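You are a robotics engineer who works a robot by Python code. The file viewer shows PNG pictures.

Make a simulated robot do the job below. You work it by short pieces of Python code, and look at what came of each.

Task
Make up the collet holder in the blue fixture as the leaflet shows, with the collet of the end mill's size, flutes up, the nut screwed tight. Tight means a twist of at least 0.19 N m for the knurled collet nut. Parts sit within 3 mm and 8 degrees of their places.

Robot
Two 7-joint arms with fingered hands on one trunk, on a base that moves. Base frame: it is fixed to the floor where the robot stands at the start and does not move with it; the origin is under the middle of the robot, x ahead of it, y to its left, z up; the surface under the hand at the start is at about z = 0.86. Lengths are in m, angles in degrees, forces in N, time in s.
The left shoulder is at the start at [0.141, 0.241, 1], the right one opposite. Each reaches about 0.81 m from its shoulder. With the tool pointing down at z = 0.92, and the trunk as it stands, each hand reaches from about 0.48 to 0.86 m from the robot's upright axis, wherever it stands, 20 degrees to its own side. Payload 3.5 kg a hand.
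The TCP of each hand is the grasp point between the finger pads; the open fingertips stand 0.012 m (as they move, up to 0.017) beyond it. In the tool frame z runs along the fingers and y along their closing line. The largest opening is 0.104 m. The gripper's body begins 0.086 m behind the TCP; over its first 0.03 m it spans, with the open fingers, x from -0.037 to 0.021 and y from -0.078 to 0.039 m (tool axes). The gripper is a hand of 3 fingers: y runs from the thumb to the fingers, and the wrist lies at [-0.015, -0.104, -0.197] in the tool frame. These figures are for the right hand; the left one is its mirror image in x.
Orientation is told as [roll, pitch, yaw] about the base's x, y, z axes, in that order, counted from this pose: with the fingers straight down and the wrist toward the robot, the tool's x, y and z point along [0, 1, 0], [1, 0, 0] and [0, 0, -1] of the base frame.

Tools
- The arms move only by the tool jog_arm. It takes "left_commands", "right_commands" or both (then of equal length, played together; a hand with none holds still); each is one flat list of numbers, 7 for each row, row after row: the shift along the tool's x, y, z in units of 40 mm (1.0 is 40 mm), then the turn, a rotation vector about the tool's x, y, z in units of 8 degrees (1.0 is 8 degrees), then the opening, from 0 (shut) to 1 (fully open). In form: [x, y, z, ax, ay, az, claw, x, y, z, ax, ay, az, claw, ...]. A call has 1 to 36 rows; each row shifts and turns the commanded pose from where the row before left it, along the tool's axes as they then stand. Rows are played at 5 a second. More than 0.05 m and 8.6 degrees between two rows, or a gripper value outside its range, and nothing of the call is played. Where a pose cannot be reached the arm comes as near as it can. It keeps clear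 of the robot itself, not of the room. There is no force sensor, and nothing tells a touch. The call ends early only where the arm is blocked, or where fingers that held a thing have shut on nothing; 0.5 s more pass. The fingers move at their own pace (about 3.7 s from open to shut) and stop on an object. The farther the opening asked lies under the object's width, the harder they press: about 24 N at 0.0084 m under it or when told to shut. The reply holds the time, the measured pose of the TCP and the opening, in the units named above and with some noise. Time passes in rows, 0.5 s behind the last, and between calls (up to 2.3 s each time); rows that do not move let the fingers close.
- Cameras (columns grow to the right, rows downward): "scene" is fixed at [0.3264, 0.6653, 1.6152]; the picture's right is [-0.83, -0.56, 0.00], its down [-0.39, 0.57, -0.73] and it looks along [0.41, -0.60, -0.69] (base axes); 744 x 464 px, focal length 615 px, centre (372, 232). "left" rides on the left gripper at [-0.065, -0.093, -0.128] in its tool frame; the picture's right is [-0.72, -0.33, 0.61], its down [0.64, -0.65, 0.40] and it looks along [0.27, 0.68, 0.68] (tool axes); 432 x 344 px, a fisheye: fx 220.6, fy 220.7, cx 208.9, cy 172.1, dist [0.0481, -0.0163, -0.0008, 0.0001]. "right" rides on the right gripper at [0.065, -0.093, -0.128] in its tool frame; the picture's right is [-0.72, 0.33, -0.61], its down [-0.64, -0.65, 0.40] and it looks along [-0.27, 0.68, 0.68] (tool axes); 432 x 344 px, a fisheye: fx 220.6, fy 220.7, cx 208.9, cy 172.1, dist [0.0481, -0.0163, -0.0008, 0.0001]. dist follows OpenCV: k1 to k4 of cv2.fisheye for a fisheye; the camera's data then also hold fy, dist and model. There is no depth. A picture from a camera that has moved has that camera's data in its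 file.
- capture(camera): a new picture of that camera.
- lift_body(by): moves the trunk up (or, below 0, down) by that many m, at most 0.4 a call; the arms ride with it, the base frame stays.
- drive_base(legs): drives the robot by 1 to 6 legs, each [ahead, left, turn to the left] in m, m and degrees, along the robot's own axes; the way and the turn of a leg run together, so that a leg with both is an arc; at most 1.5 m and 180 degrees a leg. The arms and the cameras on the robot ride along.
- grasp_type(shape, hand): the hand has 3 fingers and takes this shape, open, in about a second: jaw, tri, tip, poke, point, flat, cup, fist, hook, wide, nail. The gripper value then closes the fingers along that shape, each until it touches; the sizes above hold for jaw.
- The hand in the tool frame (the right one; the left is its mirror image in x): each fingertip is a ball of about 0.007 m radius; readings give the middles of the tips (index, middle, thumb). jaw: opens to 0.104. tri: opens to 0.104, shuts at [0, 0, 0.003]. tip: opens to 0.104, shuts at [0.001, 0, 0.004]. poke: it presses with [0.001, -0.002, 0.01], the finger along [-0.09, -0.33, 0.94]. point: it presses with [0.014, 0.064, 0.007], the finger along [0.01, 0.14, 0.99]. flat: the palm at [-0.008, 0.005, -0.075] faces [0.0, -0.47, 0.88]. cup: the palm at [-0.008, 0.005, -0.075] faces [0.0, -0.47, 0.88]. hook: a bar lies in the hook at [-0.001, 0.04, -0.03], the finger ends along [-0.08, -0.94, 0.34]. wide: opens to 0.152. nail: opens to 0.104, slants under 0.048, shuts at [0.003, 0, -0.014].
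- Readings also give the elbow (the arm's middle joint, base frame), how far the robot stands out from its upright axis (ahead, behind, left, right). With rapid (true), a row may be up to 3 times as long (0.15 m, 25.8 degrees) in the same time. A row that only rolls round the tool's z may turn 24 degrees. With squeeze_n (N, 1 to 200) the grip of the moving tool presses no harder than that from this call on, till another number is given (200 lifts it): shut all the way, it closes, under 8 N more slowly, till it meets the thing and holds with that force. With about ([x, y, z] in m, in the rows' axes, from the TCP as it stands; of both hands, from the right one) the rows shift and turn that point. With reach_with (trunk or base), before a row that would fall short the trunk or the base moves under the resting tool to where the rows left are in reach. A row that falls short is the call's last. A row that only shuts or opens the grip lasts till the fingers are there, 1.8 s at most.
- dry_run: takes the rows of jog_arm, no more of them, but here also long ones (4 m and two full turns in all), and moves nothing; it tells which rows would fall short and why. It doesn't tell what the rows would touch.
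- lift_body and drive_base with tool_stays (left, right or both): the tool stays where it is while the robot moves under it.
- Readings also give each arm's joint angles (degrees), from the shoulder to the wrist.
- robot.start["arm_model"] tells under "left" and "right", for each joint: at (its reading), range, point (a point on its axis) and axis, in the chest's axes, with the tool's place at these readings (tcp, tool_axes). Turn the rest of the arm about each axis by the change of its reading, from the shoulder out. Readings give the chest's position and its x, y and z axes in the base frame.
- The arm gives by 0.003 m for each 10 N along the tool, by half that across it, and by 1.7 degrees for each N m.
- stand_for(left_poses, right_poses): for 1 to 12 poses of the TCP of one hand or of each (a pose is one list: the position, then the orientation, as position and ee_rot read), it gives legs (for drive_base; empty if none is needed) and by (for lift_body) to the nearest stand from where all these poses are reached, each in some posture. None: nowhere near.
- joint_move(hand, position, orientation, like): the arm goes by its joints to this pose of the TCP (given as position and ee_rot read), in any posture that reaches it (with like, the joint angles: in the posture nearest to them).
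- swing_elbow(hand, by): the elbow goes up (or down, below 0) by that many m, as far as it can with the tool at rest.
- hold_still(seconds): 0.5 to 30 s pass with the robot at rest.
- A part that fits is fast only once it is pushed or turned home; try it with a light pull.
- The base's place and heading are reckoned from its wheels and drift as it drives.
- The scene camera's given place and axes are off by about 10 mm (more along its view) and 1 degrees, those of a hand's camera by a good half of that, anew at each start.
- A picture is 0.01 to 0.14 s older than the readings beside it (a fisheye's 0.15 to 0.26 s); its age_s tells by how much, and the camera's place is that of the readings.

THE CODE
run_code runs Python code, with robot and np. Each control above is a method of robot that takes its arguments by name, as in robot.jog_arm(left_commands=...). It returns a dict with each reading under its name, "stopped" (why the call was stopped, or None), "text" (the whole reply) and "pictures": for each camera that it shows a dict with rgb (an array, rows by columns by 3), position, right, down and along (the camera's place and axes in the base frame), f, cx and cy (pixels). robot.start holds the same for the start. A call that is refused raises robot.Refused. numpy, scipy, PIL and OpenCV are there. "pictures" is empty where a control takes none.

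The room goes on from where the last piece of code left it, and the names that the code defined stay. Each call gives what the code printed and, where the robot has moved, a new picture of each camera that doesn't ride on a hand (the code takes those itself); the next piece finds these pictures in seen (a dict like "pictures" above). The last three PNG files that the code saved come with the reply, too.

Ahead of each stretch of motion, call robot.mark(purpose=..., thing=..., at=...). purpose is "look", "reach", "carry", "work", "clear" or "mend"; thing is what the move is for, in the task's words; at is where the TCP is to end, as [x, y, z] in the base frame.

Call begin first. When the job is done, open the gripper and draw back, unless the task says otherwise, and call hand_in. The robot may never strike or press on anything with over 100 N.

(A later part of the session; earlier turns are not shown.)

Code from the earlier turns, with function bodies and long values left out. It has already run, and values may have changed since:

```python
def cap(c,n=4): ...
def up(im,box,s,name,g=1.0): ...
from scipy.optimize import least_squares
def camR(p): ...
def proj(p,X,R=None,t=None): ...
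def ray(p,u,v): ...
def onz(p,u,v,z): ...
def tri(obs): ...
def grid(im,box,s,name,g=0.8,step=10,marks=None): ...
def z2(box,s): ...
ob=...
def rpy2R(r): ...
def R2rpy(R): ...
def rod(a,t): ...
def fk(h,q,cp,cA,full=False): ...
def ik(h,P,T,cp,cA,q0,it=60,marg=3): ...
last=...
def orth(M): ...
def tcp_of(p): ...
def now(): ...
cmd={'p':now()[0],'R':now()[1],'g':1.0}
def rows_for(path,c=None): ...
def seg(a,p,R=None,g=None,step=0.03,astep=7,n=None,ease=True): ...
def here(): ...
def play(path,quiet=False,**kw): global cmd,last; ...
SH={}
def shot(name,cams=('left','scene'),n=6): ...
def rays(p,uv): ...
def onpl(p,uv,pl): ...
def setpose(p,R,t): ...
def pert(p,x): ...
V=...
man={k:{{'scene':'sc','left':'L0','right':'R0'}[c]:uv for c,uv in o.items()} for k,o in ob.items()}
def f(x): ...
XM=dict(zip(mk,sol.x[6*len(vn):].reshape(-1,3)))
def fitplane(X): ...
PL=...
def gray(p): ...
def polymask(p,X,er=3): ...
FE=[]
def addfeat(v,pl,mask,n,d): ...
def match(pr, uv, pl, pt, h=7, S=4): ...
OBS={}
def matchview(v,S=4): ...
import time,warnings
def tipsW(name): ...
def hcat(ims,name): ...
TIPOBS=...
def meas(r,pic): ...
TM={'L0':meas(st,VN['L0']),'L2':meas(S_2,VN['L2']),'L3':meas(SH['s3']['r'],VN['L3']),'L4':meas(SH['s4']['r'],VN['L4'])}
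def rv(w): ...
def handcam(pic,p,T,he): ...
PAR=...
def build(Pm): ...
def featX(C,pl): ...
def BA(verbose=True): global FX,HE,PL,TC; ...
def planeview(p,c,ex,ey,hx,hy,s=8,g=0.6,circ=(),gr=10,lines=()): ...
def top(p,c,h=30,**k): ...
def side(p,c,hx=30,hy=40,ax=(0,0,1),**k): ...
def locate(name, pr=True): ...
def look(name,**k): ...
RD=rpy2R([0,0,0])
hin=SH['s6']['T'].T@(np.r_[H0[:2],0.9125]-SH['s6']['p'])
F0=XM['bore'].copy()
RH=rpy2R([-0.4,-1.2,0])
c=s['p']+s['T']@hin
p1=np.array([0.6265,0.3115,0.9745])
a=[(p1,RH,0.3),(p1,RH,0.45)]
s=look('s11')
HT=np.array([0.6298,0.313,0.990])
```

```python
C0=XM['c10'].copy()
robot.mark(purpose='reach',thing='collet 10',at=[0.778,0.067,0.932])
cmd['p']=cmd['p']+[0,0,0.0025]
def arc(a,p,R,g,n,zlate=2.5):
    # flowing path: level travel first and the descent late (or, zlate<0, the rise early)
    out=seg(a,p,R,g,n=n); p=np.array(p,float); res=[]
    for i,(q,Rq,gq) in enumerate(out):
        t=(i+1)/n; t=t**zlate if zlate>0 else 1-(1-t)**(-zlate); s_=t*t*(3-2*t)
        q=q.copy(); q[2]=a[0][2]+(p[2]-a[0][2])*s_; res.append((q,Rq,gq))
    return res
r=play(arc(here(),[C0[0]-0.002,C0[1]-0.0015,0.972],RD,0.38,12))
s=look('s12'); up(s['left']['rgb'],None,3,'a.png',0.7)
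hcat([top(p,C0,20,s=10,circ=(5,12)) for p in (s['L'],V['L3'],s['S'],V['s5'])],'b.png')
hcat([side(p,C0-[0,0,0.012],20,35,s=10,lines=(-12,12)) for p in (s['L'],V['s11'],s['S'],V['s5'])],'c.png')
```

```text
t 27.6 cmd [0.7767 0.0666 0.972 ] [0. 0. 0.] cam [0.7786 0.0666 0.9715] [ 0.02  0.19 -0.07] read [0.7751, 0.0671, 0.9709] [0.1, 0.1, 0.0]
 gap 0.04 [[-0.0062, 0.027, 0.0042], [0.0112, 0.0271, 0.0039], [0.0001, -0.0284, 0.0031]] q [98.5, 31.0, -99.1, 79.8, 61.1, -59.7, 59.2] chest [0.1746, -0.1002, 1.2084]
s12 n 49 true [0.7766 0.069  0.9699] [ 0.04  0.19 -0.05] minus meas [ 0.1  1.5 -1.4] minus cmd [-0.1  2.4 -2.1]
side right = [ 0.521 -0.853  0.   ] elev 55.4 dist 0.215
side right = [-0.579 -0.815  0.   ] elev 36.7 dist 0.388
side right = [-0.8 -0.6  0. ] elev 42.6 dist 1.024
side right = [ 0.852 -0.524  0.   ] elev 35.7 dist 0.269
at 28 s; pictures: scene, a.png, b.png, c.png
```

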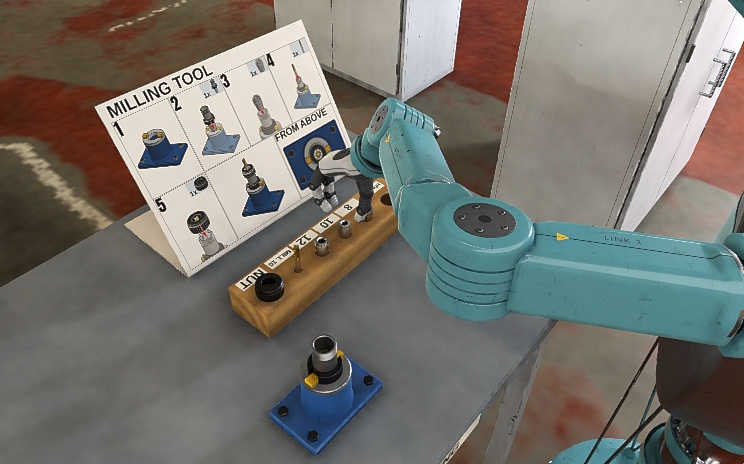

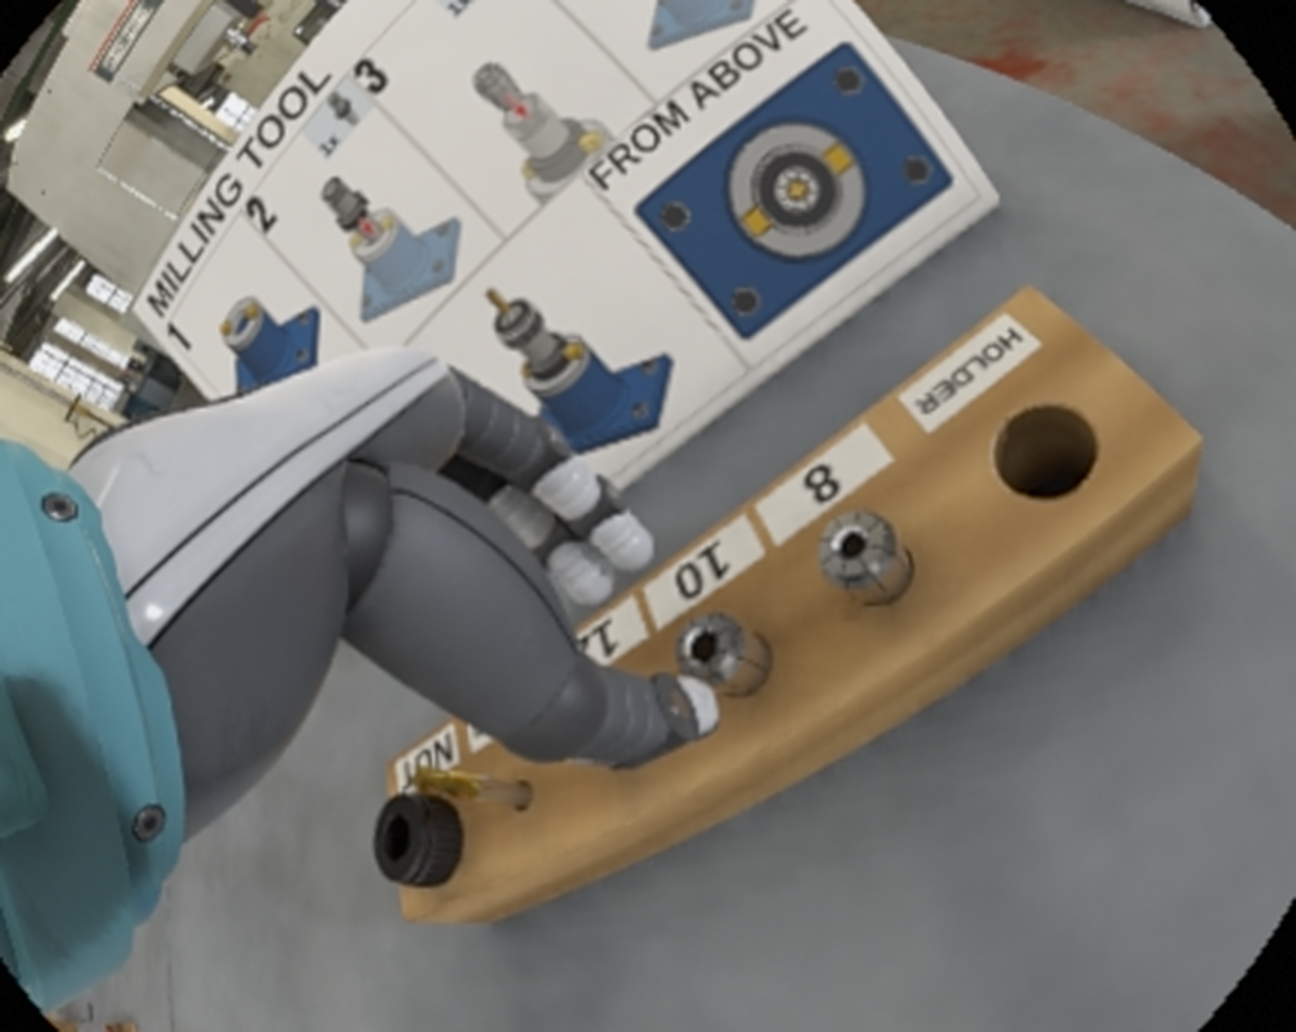

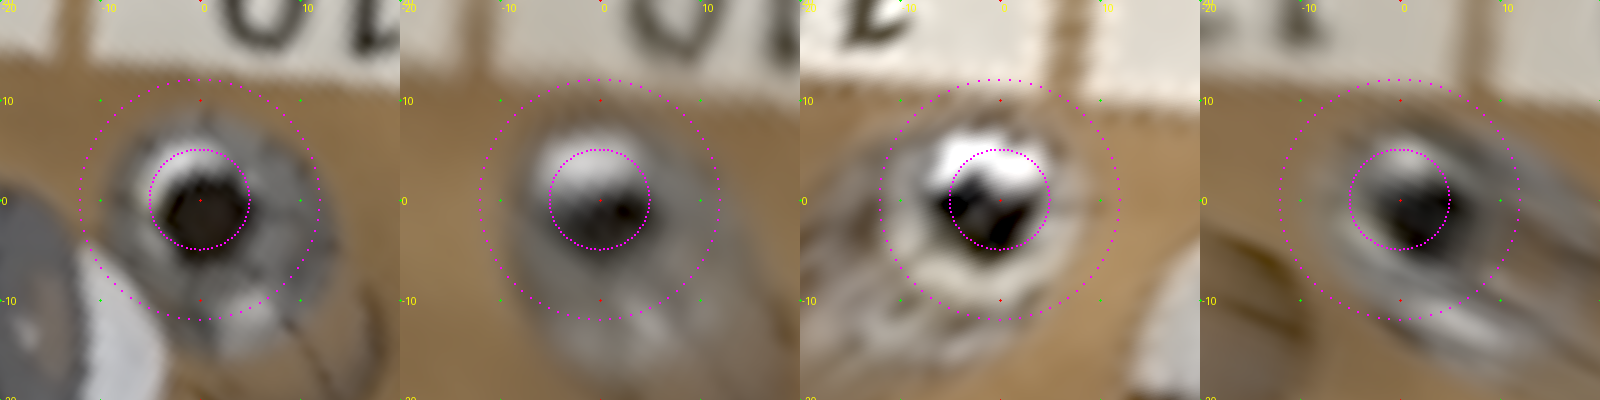

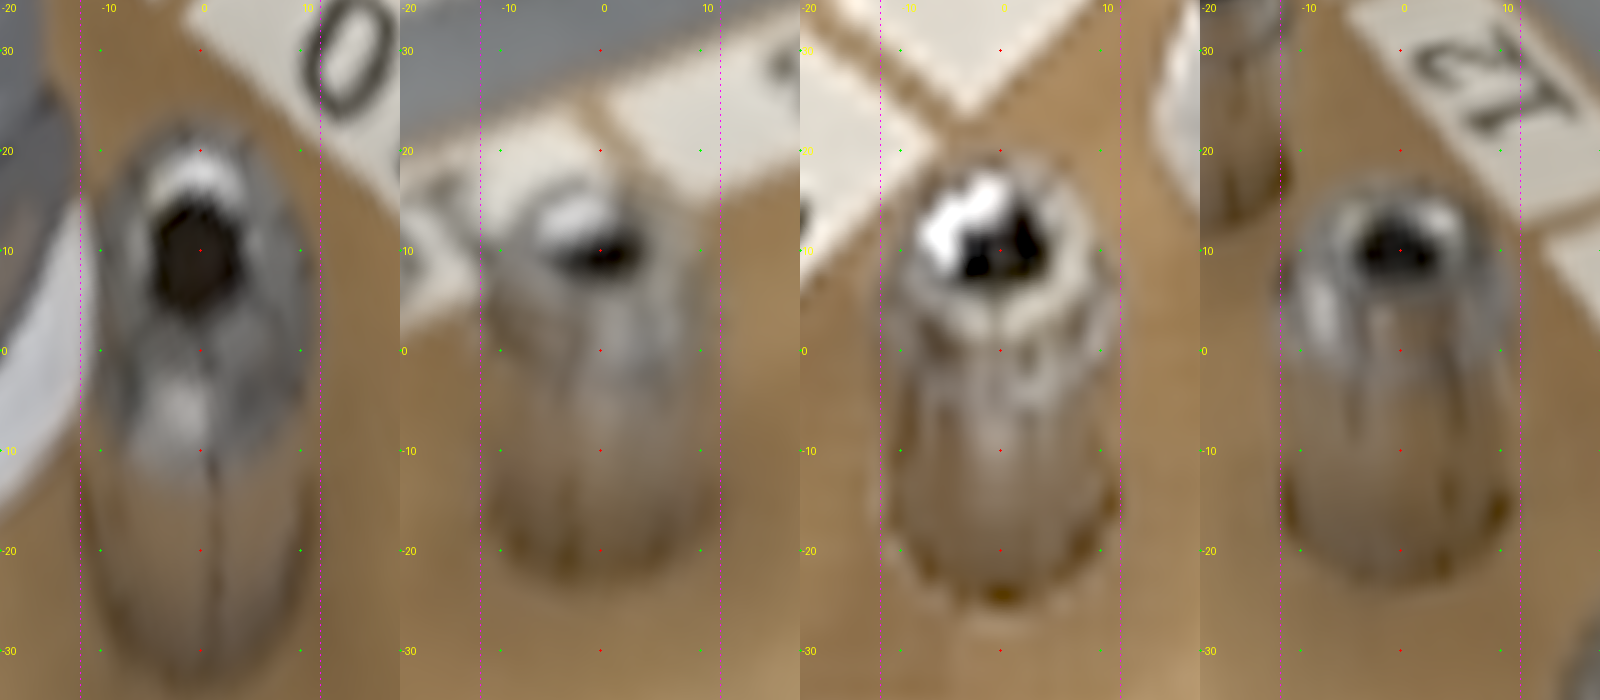

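```python
def bolt(p,X):
    c=proj(p,X)[0]; d=np.linalg.norm(X-p['position']); rad=p['f']*0.0095/d+0.8; H,W=p['rgb'].shape[:2]
    if not(rad+3<c[0]<W-rad-4 and rad+3<c[1]<H-rad-4): return None
    c0=c.copy(); im=p['rgb']; b=im[...,2]-im[...,0]; yy,xx=np.mgrid[:H,:W]
    for it in range(4):
        rr=np.hypot(xx-c[0],yy-c[1]); ring=(rr>rad-0.7)&(rr<rad+1); bg=np.median(b[ring]); fg=np.median(b[rr<rad*0.35])
        if bg<25 or fg>0.4*bg or np.percentile(b[ring],8)<0.5*bg: return None
        w=np.clip(((bg-b)/(bg-fg)-0.25)/0.5,0,1)*(rr<rad); c=np.array([(w*xx).sum(),(w*yy).sum()])/w.sum()
    return c if np.linalg.norm(c-c0)<4 else None
BK=['b_fl','b_nl','b_nr','b_fr']
for k in BK:
    man[k]={}
def addview(nm):
    TM[nm]=meas(SH[nm]['r'],SH[nm]['left']); PAR[nm]=np.zeros(6)
for nm in ['s5','s7','s8','s9','s10','s11','s12']: addview(nm)
# label features seen from close by
for uv in [(274,162),(234,190),(323,125),(305,131),(291,146),(254,172),(337,111),(215,201),(309,140),(259,180)]: FE.append(('s12',np.array(uv,float),'rk'))
for v in ['sc','R0','R2']+list(TM):
    matchview(v,3)
    for k in BK:
        c=bolt(V[v],XM[k]-[0,0,0.001])
        if c is not None: man[k][v]=c
print({k:list(man[k]) for k in BK})
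for k in BK:
    if len(man[k])<2: man[k].update({'sc':ob[k]['scene'],'L0':ob[k]['left']})
import inspect
MW={k:(0.15 if k in BK[1:] else 0.6) for k in man}
def BA(verbose=True):
    global PL,HE,TC,FX
    keys=list(PAR); sz=np.cumsum([0]+[len(PAR[k]) for k in keys])
    un=lambda x:{k:x[sz[i]:sz[i+1]] for i,k in enumerate(keys)}
    def f(x,rep=False):
        Pm=un(x); C,TC,pl=build(Pm); X=featX(C,pl); res=[]
        for v in C:
            idx=[j for j in OBS[v] if FE[j][0]!=v]
            if idx:
                e=proj(C[v],X[idx])-np.array([OBS[v][j] for j in idx]); res.append(e.ravel()/0.15)
                if rep: print(v,len(idx),'med px',np.median(np.abs(e)).round(2),(Pm[v][:3]*1000).round(1),np.degrees(Pm[v][3:]).round(2))
            ks=[k for k in man if v in man[k]]
            if ks: res.append(((proj(C[v],np.array([Pm['X'+k] for k in ks]))-np.array([man[k][v] for k in ks]))/np.array([[MW[k]] for k in ks])).ravel())
        for v,(nm,h,s) in TIPOBS.items():
            tp=TC[v][0]+np.array(SH[nm]['r']['left_fingertips'])@TC[v][1].T
            e1=proj(C[v],tp)-h; e2=proj(C['sc'],tp)-s; res+=[(e1/np.array([[1.3],[1.3],[3]])).ravel(),e2.ravel()/1.0]
        for v in TM:
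            res+=[Pm[v]/(np.array([3,3,0.7,1,1,4]) if v=='L0' else np.array([.7,.7,.7,1,1,1]))*1000]
        for v in('R0','R2','he'): res+=[Pm[v]/np.array([5,5,5,8,8,8])*1000]
        res+=[(Pm['R0']-Pm['R2'])/np.array([3,3,1.5,2,2,4])*1000,Pm['sc']/0.015,[Pm['z'][1]/0.005]]
        return np.concatenate(res)
    s=least_squares(f,np.concatenate([PAR[k] for k in keys]),loss='soft_l1',f_scale=1.5,x_scale=0.002,max_nfev=30)
    PAR.update(un(s.x)); C,TC,PL=build(PAR); V.update(C); HE=PAR['he']; FX=featX(C,PL)
    for k in man: XM[k]=PAR['X'+k]
    for nm in SH:
        if nm in TC: SH[nm]['p'],SH[nm]['T']=TC[nm]; SH[nm]['L']=V[nm]
        SH[nm]['S']=setpose(SH[nm]['scene'],camR(V['sc']),V['sc']['position'])
    if verbose: f(s.x,True); print('he',(HE[:3]*1000).round(1),np.degrees(HE[3:]).round(2),PAR['z'])
t=time.time(); BA(); print(time.time()-t)
for k in ['holder','c10','milltop','millbase','nut','bore','keyL','keyR','rk_bnl','rk_bnr']+BK: print(k,XM[k].round(4))
print(SH['s12']['p'])
```

```text
{'b_fl': ['sc'], 'b_nl': ['sc', 's8'], 'b_nr': ['L0', 'L2', 's8', 's9', 's10', 's11'], 'b_fr': ['R0', 'L3', 's8', 's9', 's10', 's11']}
sc 9 med px 0.15 [1.3 5.7 4.8] [-1.06  0.88  0.34]
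R0 65 med px 0.06 [-4.6  1.6  9.4] [-0.25  0.43 -0.3 ]
R2 81 med px 0.06 [-3.   2.6  8.5] [-0.31  0.43 -0.16]
L0 51 med px 0.05 [-0.1 -1.   0.2] [ 0.01 -0.04 -0.03]
L2 70 med px 0.06 [ 0.7 -0.7  0.1] [ 0.01 -0.06 -0.01]
L3 69 med px 0.05 [-0.3  0.5  0.5] [ 0.03  0.08 -0.03]
L4 29 med px 0.05 [-0.2  0.3 -0.2] [0.02 0.06 0.02]
s5 60 med px 0.06 [-0.1 -0.7  0.6] [ 0.01 -0.05  0.01]
s7 53 med px 0.04 [ 0.3 -0.4 -0.6] [-0.   -0.01  0.03]
s8 39 med px 0.05 [ 0.3 -1.4  0.7] [-0.01 -0.04 -0.01]
s9 23 med px 0.07 [-0.2  0.6  2.6] [-0.05 -0.03  0.02]
s10 19 med px 0.06 [-0.4 -0.3 -0.7] [ 0.    0.02 -0.06]
s11 33 med px 0.06 [ 0.1  0.5 -3. ] [0.03 0.03 0.  ]
s12 50 med px 0.05 [-0.   1.4 -1.1] [-0.05  0.07  0.02]
he [ 0.7 -9.5 -5.4] [0.06 0.29 0.13] [0.91307173 0.00359801]
3.558820962905884
holder [ 0.7668 -0.0519  0.9679]
c10 [0.7783 0.0682 0.9391]
milltop [0.7896 0.1774 0.9637]
millbase [0.7892 0.1783 0.9121]
nut [0.7942 0.237  0.9352]
bore [0.6304 0.3125 0.9359]
keyL [0.6321 0.3372 0.9442]
keyR [0.6281 0.2875 0.9439]
rk_bnl [0.7671 0.275  0.86  ]
rk_bnr [ 0.7352 -0.0889  0.8602]
b_fl [0.6624 0.3657 0.8778]
b_nl [0.6066 0.3715 0.8767]
b_nr [0.5959 0.2599 0.8757]
b_fr [0.6515 0.2547 0.8757]
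[0.77648734 0.0689303  0.97023855]
at 28 s; pictures: none, as the robot has not moved
```

```python
s=look('s12b'); print(s['left']['position'],SH['s12']['left']['position'],s['left']['age_s'],SH['s12']['left']['age_s'])
for i in range(5):
    s=look('tmp',n=1); print(s['left']['age_s'])
```

```text
s12b n 59 true [0.7765 0.0689 0.9702] [ 0.05  0.21 -0.03] minus meas [-0.   1.4 -1.1] minus cmd [-0.2  2.3 -1.8]
[0.686  0.0017 1.0998] [0.686  0.0017 1.0998] 0.227 0.227
tmp n 59 true [0.7765 0.0689 0.9702] [ 0.05  0.21 -0.04] minus meas [-0.   1.4 -1.1] minus cmd [-0.2  2.3 -1.8]
0.227
tmp n 59 true [0.7765 0.0689 0.9702] [ 0.05  0.21 -0.03] minus meas [-0.   1.4 -1.2] minus cmd [-0.2  2.3 -1.8]
0.227
tmp n 59 true [0.7765 0.0689 0.9703] [ 0.05  0.22 -0.03] minus meas [-0.   1.4 -1.1] minus cmd [-0.2  2.3 -1.7]
0.227
tmp n 59 true [0.7764 0.0689 0.9703] [ 0.05  0.22 -0.04] minus meas [-0.1  1.4 -1.1] minus cmd [-0.2  2.3 -1.7]
0.227
tmp n 59 true [0.7764 0.0689 0.9703] [ 0.06  0.22 -0.03] minus meas [-0.   1.4 -1.1] minus cmd [-0.2  2.3 -1.7]
0.227
at 28 s; pictures: none, as the robot has not moved
```

```python
def settle(t=0.5):
    global last
    last=robot.hold_still(seconds=t); p,T=now(); print('read',last['left_position'],last['left_ee_rot'],'cam',p.round(4),'fk',fk('left',last['left_joint angles'],last['chest position'],last['chest axes'])[0].round(4),'gap',last['left_finger_gap'])
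settle(); s=look('s12b'); print(s['left']['age_s'])
```

```text
read [0.7754, 0.0676, 0.9706] [0.1, 0.0, -0.1] cam [0.7789 0.0671 0.9713] fk [0.7758 0.0692 0.9709] gap 0.04
s12b n 59 true [0.777  0.0686 0.9696] [-0.01  0.1  -0.07] minus meas [ 0.3  0.6 -1.4] minus cmd [ 0.4  2.  -2.4]
0.237
at 28 s; pictures: scene
```

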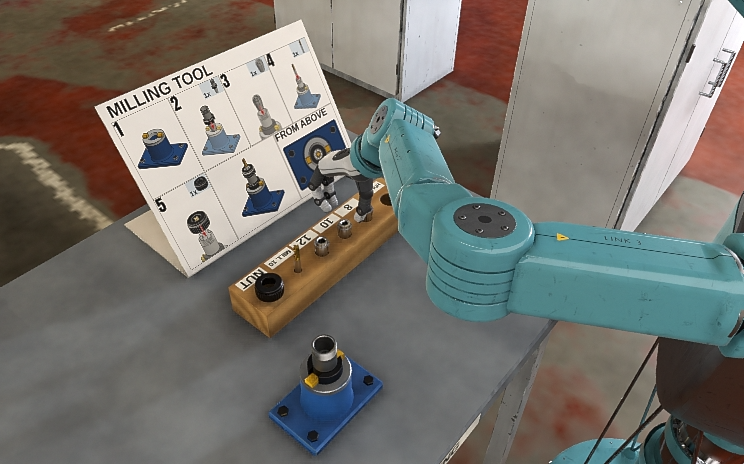

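```python
def still(a,n=1): return a+[a[-1]]*n
def aim(s,p): return cmd['p']+np.array(p)-s['p']
C0=np.array([0.7785,0.0685,0.939])
pg=aim(s,[0.7775,0.0675,0.9328])
r=play(still(seg(here(),pg,RD,0.32,n=5)))
s=look('s13')
hcat([up(s['left']['rgb'],(170,150,270,260),7,None,0.7)]+[side(s[k],C0-[0,0,0.012],35,40,s=8,lines=(-12,12)) for k in 'S'],'a.png')
```

```text
t 29.3 cmd [0.7771 0.0655 0.9352] [0. 0. 0.] cam [0.7778 0.0665 0.9317] [-0.07  0.26  0.  ] read [0.7763, 0.0669, 0.9336] [0.1, 0.1, -0.1]
 gap 0.0338 [[-0.0058, 0.0229, 0.0033], [0.0112, 0.0236, 0.0045], [0.0001, -0.0236, 0.0032]] q [94.3, 30.2, -99.7, 78.1, 57.4, -56.6, 61.1] chest [0.1746, -0.1002, 1.2084]
s13 n 51 true [0.777  0.0669 0.9359] [ 0.05  0.1  -0.07] minus meas [ 0.2 -0.4  2.7] minus cmd [-0.2  1.3  0.6]
side right = [-0.801 -0.599  0.   ] elev 42.6 dist 1.023
at 29 s; pictures: scene, a.png
```

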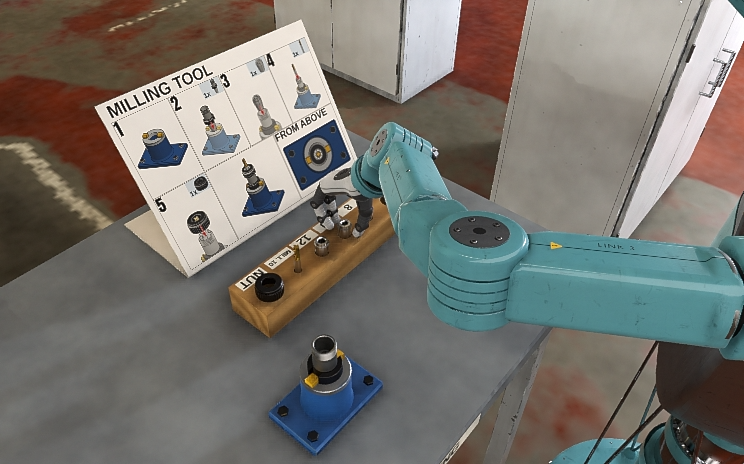

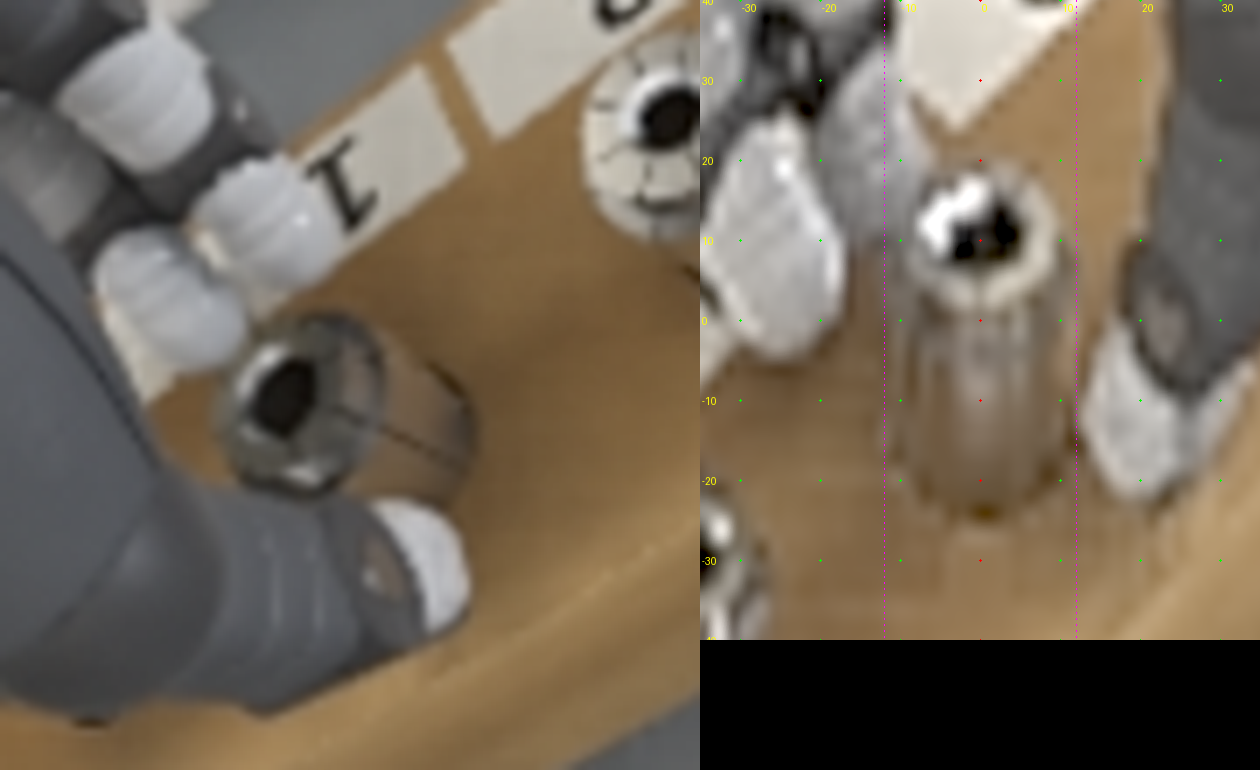

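```python
pg=cmd['p']+[0.0003,0.0005,-0.0005]
r=play([(pg,RD,0.28),(pg,RD,0.0)],squeeze_n=16)
s=look('s14')
hcat([up(s['left']['rgb'],(170,150,270,260),6,None,0.7)]+[side(s[k],C0-[0,0,0.012],30,40,s=8,lines=(-12,12)) for k in 'LS'],'a.png')
```

```text
t 31.1 cmd [0.7774 0.066  0.9347] [0. 0. 0.] cam [0.777  0.0673 0.9332] [-0.13  0.14  0.03] read [0.7769, 0.0683, 0.933] [0.1, 0.1, -0.1]
 gap 0.0182 [[-0.0057, 0.0159, 0.0038], [0.011, 0.0148, 0.0028], [-0.0004, -0.0165, 0.0034]] q [94.2, 30.1, -99.6, 77.9, 57.4, -56.5, 60.8] chest [0.1746, -0.1002, 1.2084]
s14 n 51 true [0.7776 0.0673 0.9322] [ 0.03  0.12 -0.06] minus meas [ 0.7 -0.5 -1.1] minus cmd [ 0.2  1.3 -2.5]
side right = [ 0.536 -0.844  0.   ] elev 48.7 dist 0.185
side right = [-0.801 -0.599  0.   ] elev 42.6 dist 1.023
at 31 s; pictures: scene, a.png
```

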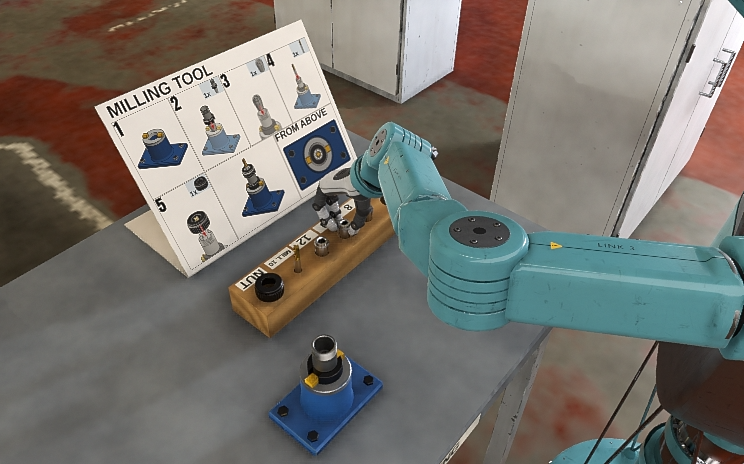

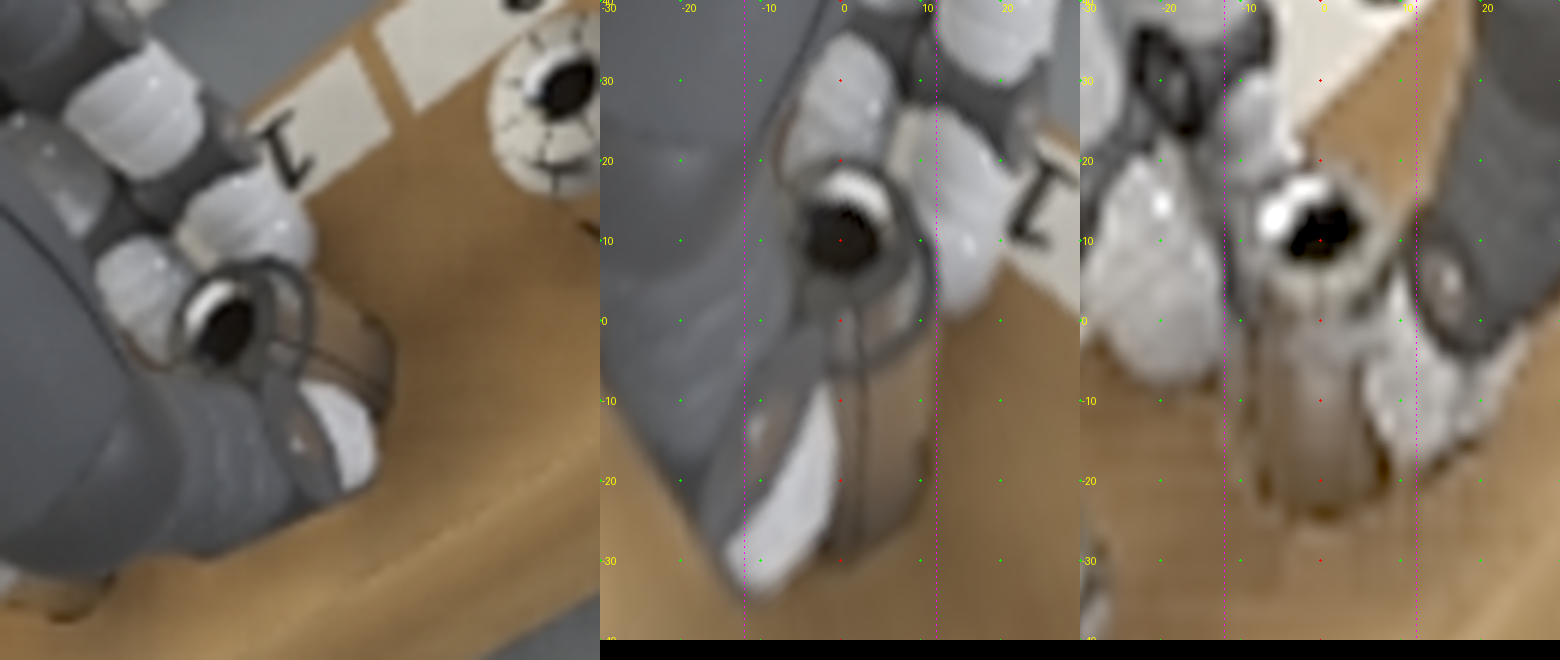

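```python
robot.mark(purpose='carry',thing='collet 10',at=[0.629,0.312,1.0])
cin=SH['s14']['T'].T@(C0-SH['s14']['p']); print(cin)
p0=cmd['p'].copy()
a=[(p0+[0,0,z],RD,0.0) for z in (0.004,0.012,0.024,0.040)]
r=play(a+arc(a[-1],[0.6285,0.311,1.042],RD,0.0,13,zlate=-2.5))
settle(); s=look('s15'); up(s['left']['rgb'],(160,140,300,280),7,'a.png',0.6)
c=s['p']+s['T']@cin; print(c)
hcat([side(s[k],HT+[0,0,0.025],35,55,s=10,lines=(-12,12)) for k in 'LS'],'b.png')
```

```text
[ 0.00120532  0.0008599  -0.00676851]
t 34.9 cmd [0.6285 0.311  1.042 ] [0. 0. 0.] cam [0.6291 0.3107 1.0397] [-0.06  0.13  0.01] read [0.6284, 0.3111, 1.0403] [0.1, 0.0, -0.1]
 gap 0.0169 [[-0.0057, 0.0159, 0.0038], [0.011, 0.0148, 0.0028], [-0.0007, -0.0163, 0.0033]] q [105.8, 81.5, -93.5, 110.0, 74.0, -62.2, 32.5] chest [0.1753, -0.1004, 1.2094]
read [0.6281, 0.3111, 1.04] [0.1, 0.1, -0.1] cam [0.6288 0.3108 1.0393] fk [0.629  0.312  1.0408] gap 0.0169
s15 n 37 true [0.629  0.3117 1.0401] [ 0.03  0.13 -0.05] minus meas [ 0.4  0.4 -0. ] minus cmd [ 0.5  0.7 -1.9]
[0.62987816 0.31288831 1.04682068]
side right = [ 0.537 -0.844  0.   ] elev 52.4 dist 0.2
side right = [-0.764 -0.645  0.   ] elev 52.3 dist 0.765
at 35 s; pictures: scene, a.png, b.png
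```

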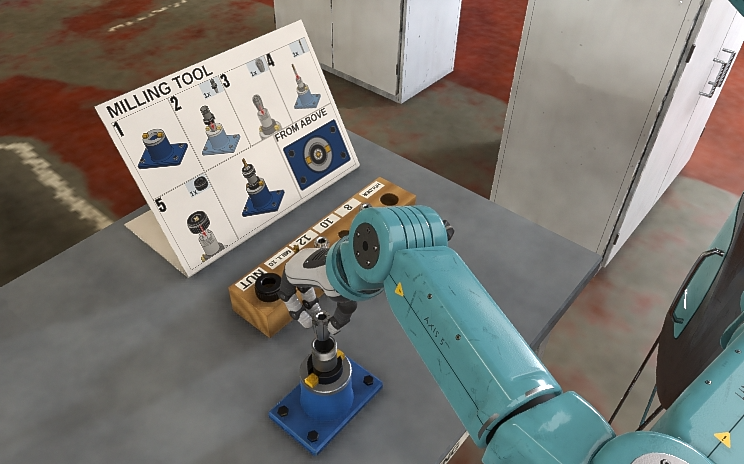

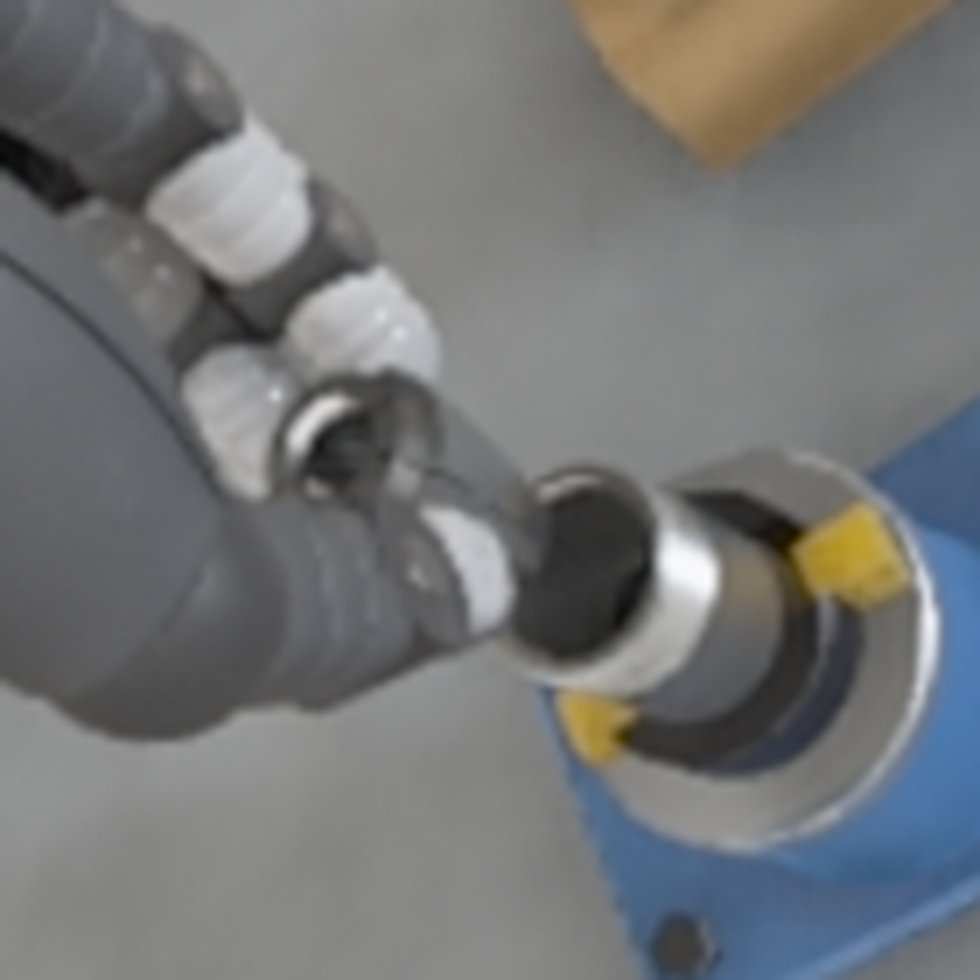

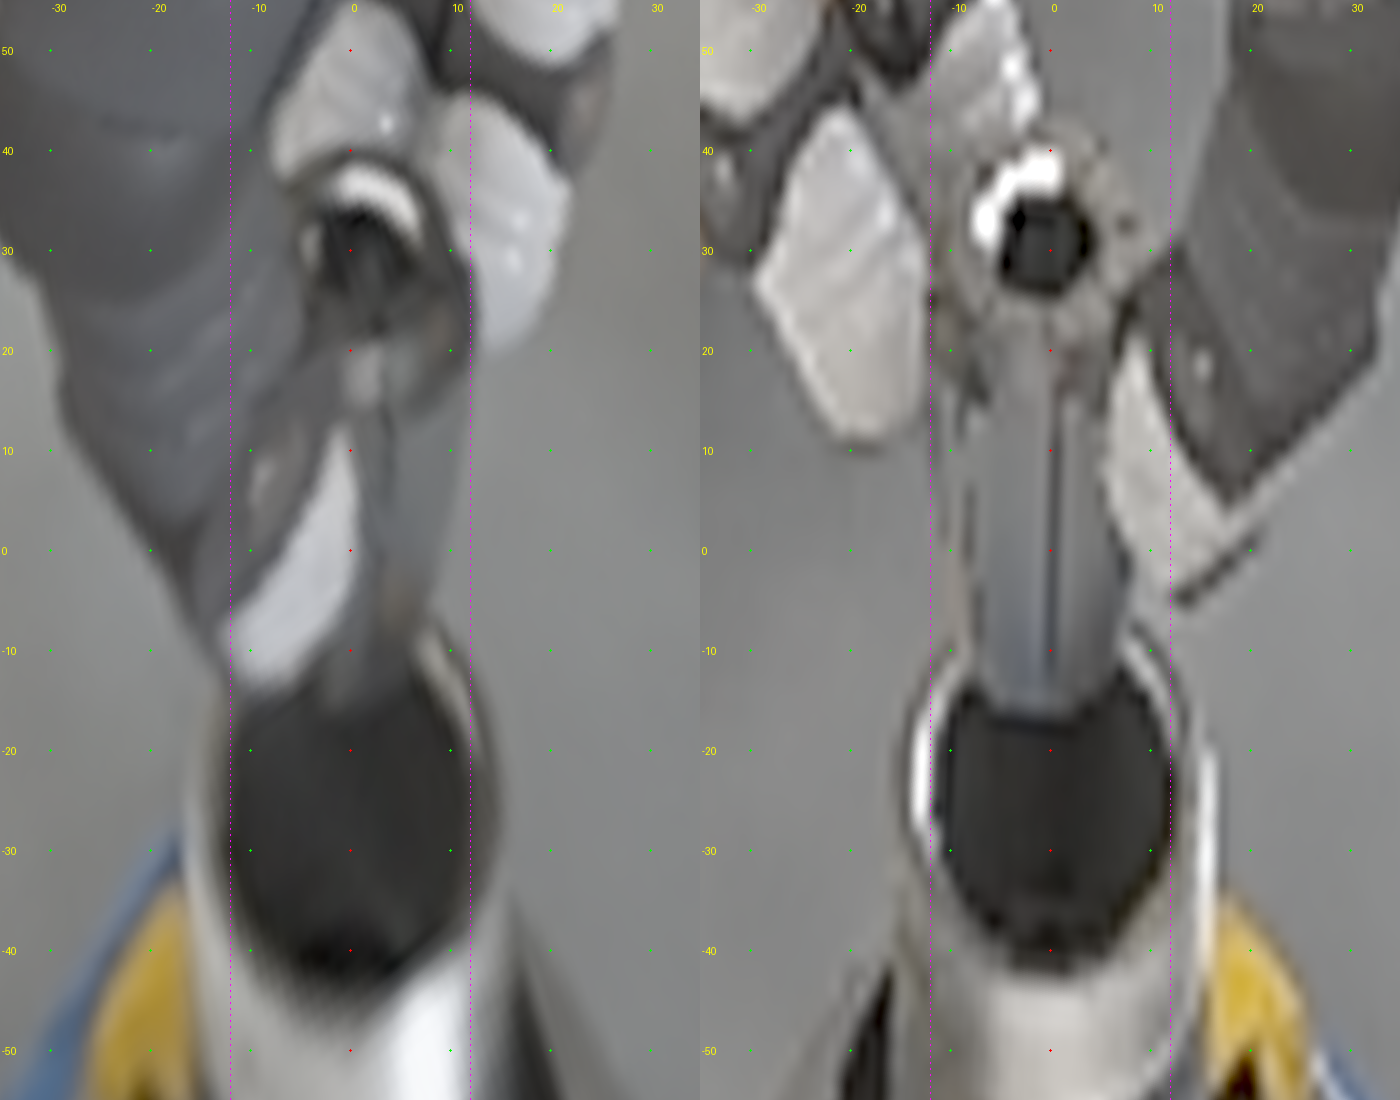

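```python
p1=cmd['p']+[-0.0016,0.0002,0]
a=seg(here(),p1+[0,0,-0.012],n=2,ease=False)
a+=[(p1+[0,0,-z],RD,0.0) for z in(0.02,0.027,0.033,0.037,0.0395)]
r=play(a); settle(); s=look('s16'); hcat([up(SH[k]['left']['rgb'],(160,140,280,270),6,None,0.6) for k in('s15','s16')],'a.png')
print(s['p']+s['T']@cin)
hcat([side(s[k],HT+[0,0,0.0],35,45,s=10,lines=(-12,12)) for k in 'LS'],'b.png')
```

```text
t 37.2 cmd [0.6269 0.3112 1.0025] [0. 0. 0.] cam [0.6294 0.312  1.0024] [-0.09 -0.11  0.04] read [0.6266, 0.3128, 1.0038] [0.1, -0.1, 0.0]
 gap 0.0169 [[-0.0057, 0.0159, 0.0038], [0.0111, 0.0147, 0.0034], [-0.0007, -0.0163, 0.0033]] q [101.1, 82.0, -95.4, 110.4, 69.8, -56.4, 34.7] chest [0.175, -0.1006, 1.2095]
read [0.6266, 0.3125, 1.0039] [0.1, -0.1, -0.1] cam [0.6294 0.3117 1.0024] fk [0.6287 0.3119 1.0043] gap 0.017
s16 n 33 true [0.6285 0.3125 1.0035] [ 0.03 -0.12 -0.08] minus meas [ 0.3  0.5 -0.1] minus cmd [1.6 1.3 1. ]
[0.62935832 0.31371562 1.01025311]
side right = [ 0.528 -0.849  0.   ] elev 50.1 dist 0.191
side right = [-0.764 -0.645  0.   ] elev 53.4 dist 0.785
at 38 s; pictures: scene, a.png, b.png
```

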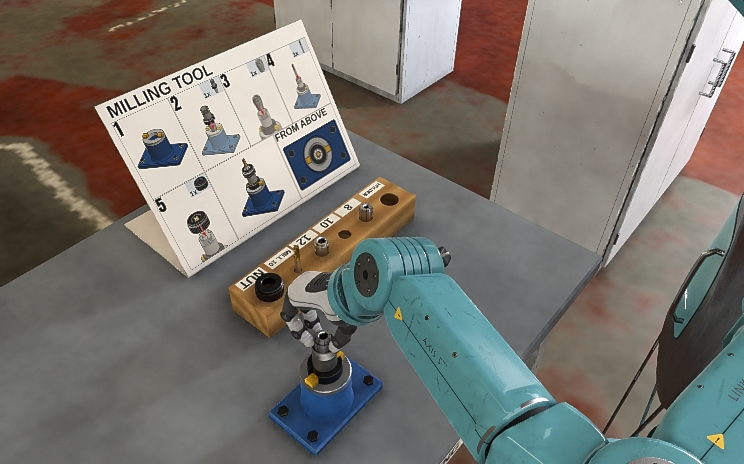

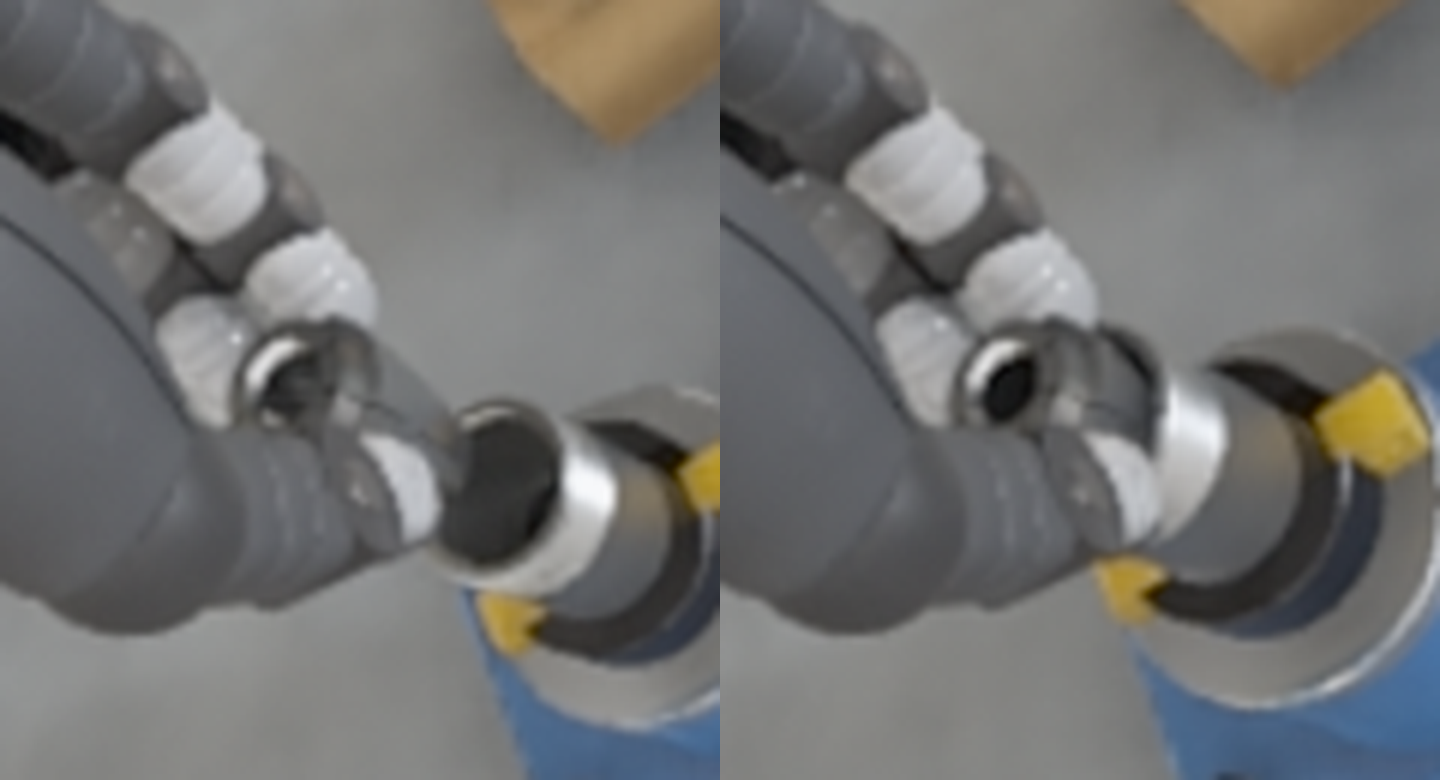

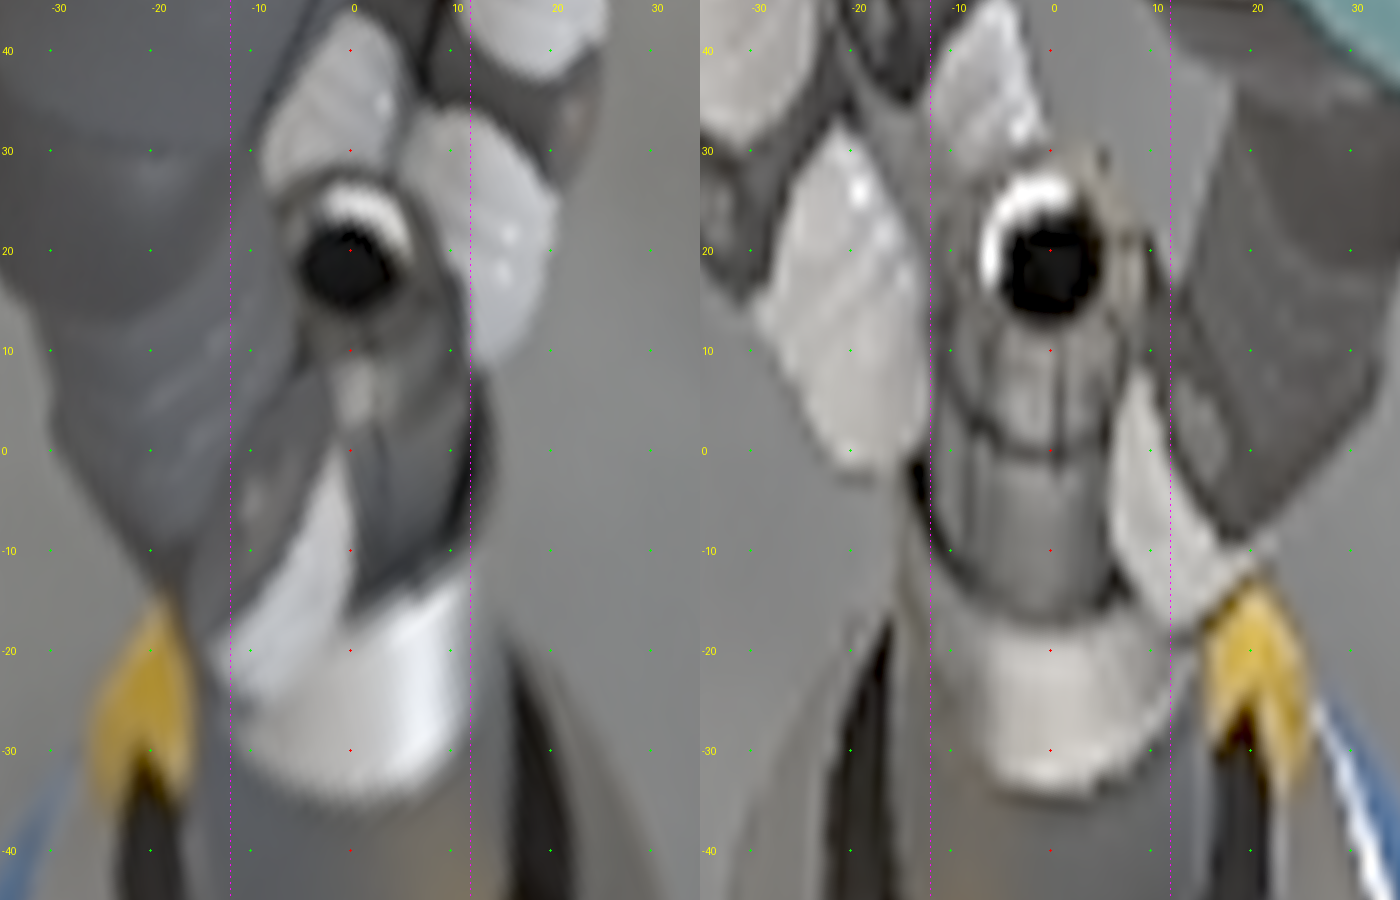

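```python
robot.mark(purpose='clear',thing='collet 10',at=[0.628,0.312,1.03])
p1=cmd['p']+[0,0,0.003]
a=[(p1,RD,0.2),(p1,RD,0.32)]
r=play(a); s=look('s17'); hcat([up(SH[k]['left']['rgb'],(160,140,280,270),6,None,0.6) for k in('s16','s17')],'a.png')
hcat([side(s[k],HT+[0,0,0.0],35,45,s=10,lines=(-12,12)) for k in 'LS'],'b.png')
n=PL['lf'][:3]; ex=np.cross([0,0,1],n); ex/=np.linalg.norm(ex); ey=np.cross(ex,n); c=(XM['lf_bl']+XM['lf_tr'])/2; c=c-n*(n@c-PL['lf'][3])
hcat([planeview(V['sc'],c-ex*0.151+ey*0.105,ex,ey,35,55,s=8,g=1,gr=1000),planeview(V['s7'],c+ex*0.152-ey*0.04,ex,ey,35,55,s=8,g=0.8,gr=1000),planeview(V['s12'],c-ex*0.025+ey*0.07,ex,ey,35,55,s=8,g=0.8,gr=1000)],'c.png')
```

```text
t 38.9 cmd [0.6269 0.3112 1.0055] [0. 0. 0.] cam [0.6277 0.3129 1.0039] [-0.09  0.16  0.01] read [0.6268, 0.3126, 1.0045] [0.1, 0.2, -0.1]
 gap 0.0312 [[-0.0071, 0.0236, 0.004], [0.0106, 0.0245, 0.0043], [-0.0004, -0.0231, 0.0028]] q [101.2, 82.1, -95.3, 110.5, 70.1, -56.8, 34.6] chest [0.1752, -0.1004, 1.2094]
s17 n 33 true [0.6277 0.3128 1.0037] [ 0.02  0.15 -0.07] minus meas [ 0.3  0.  -0.7] minus cmd [ 0.8  1.6 -1.8]
side right = [ 0.525 -0.851  0.   ] elev 50.3 dist 0.192
side right = [-0.764 -0.645  0.   ] elev 53.4 dist 0.785
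at 39 s; pictures: scene, a.png, b.png, c.png
```

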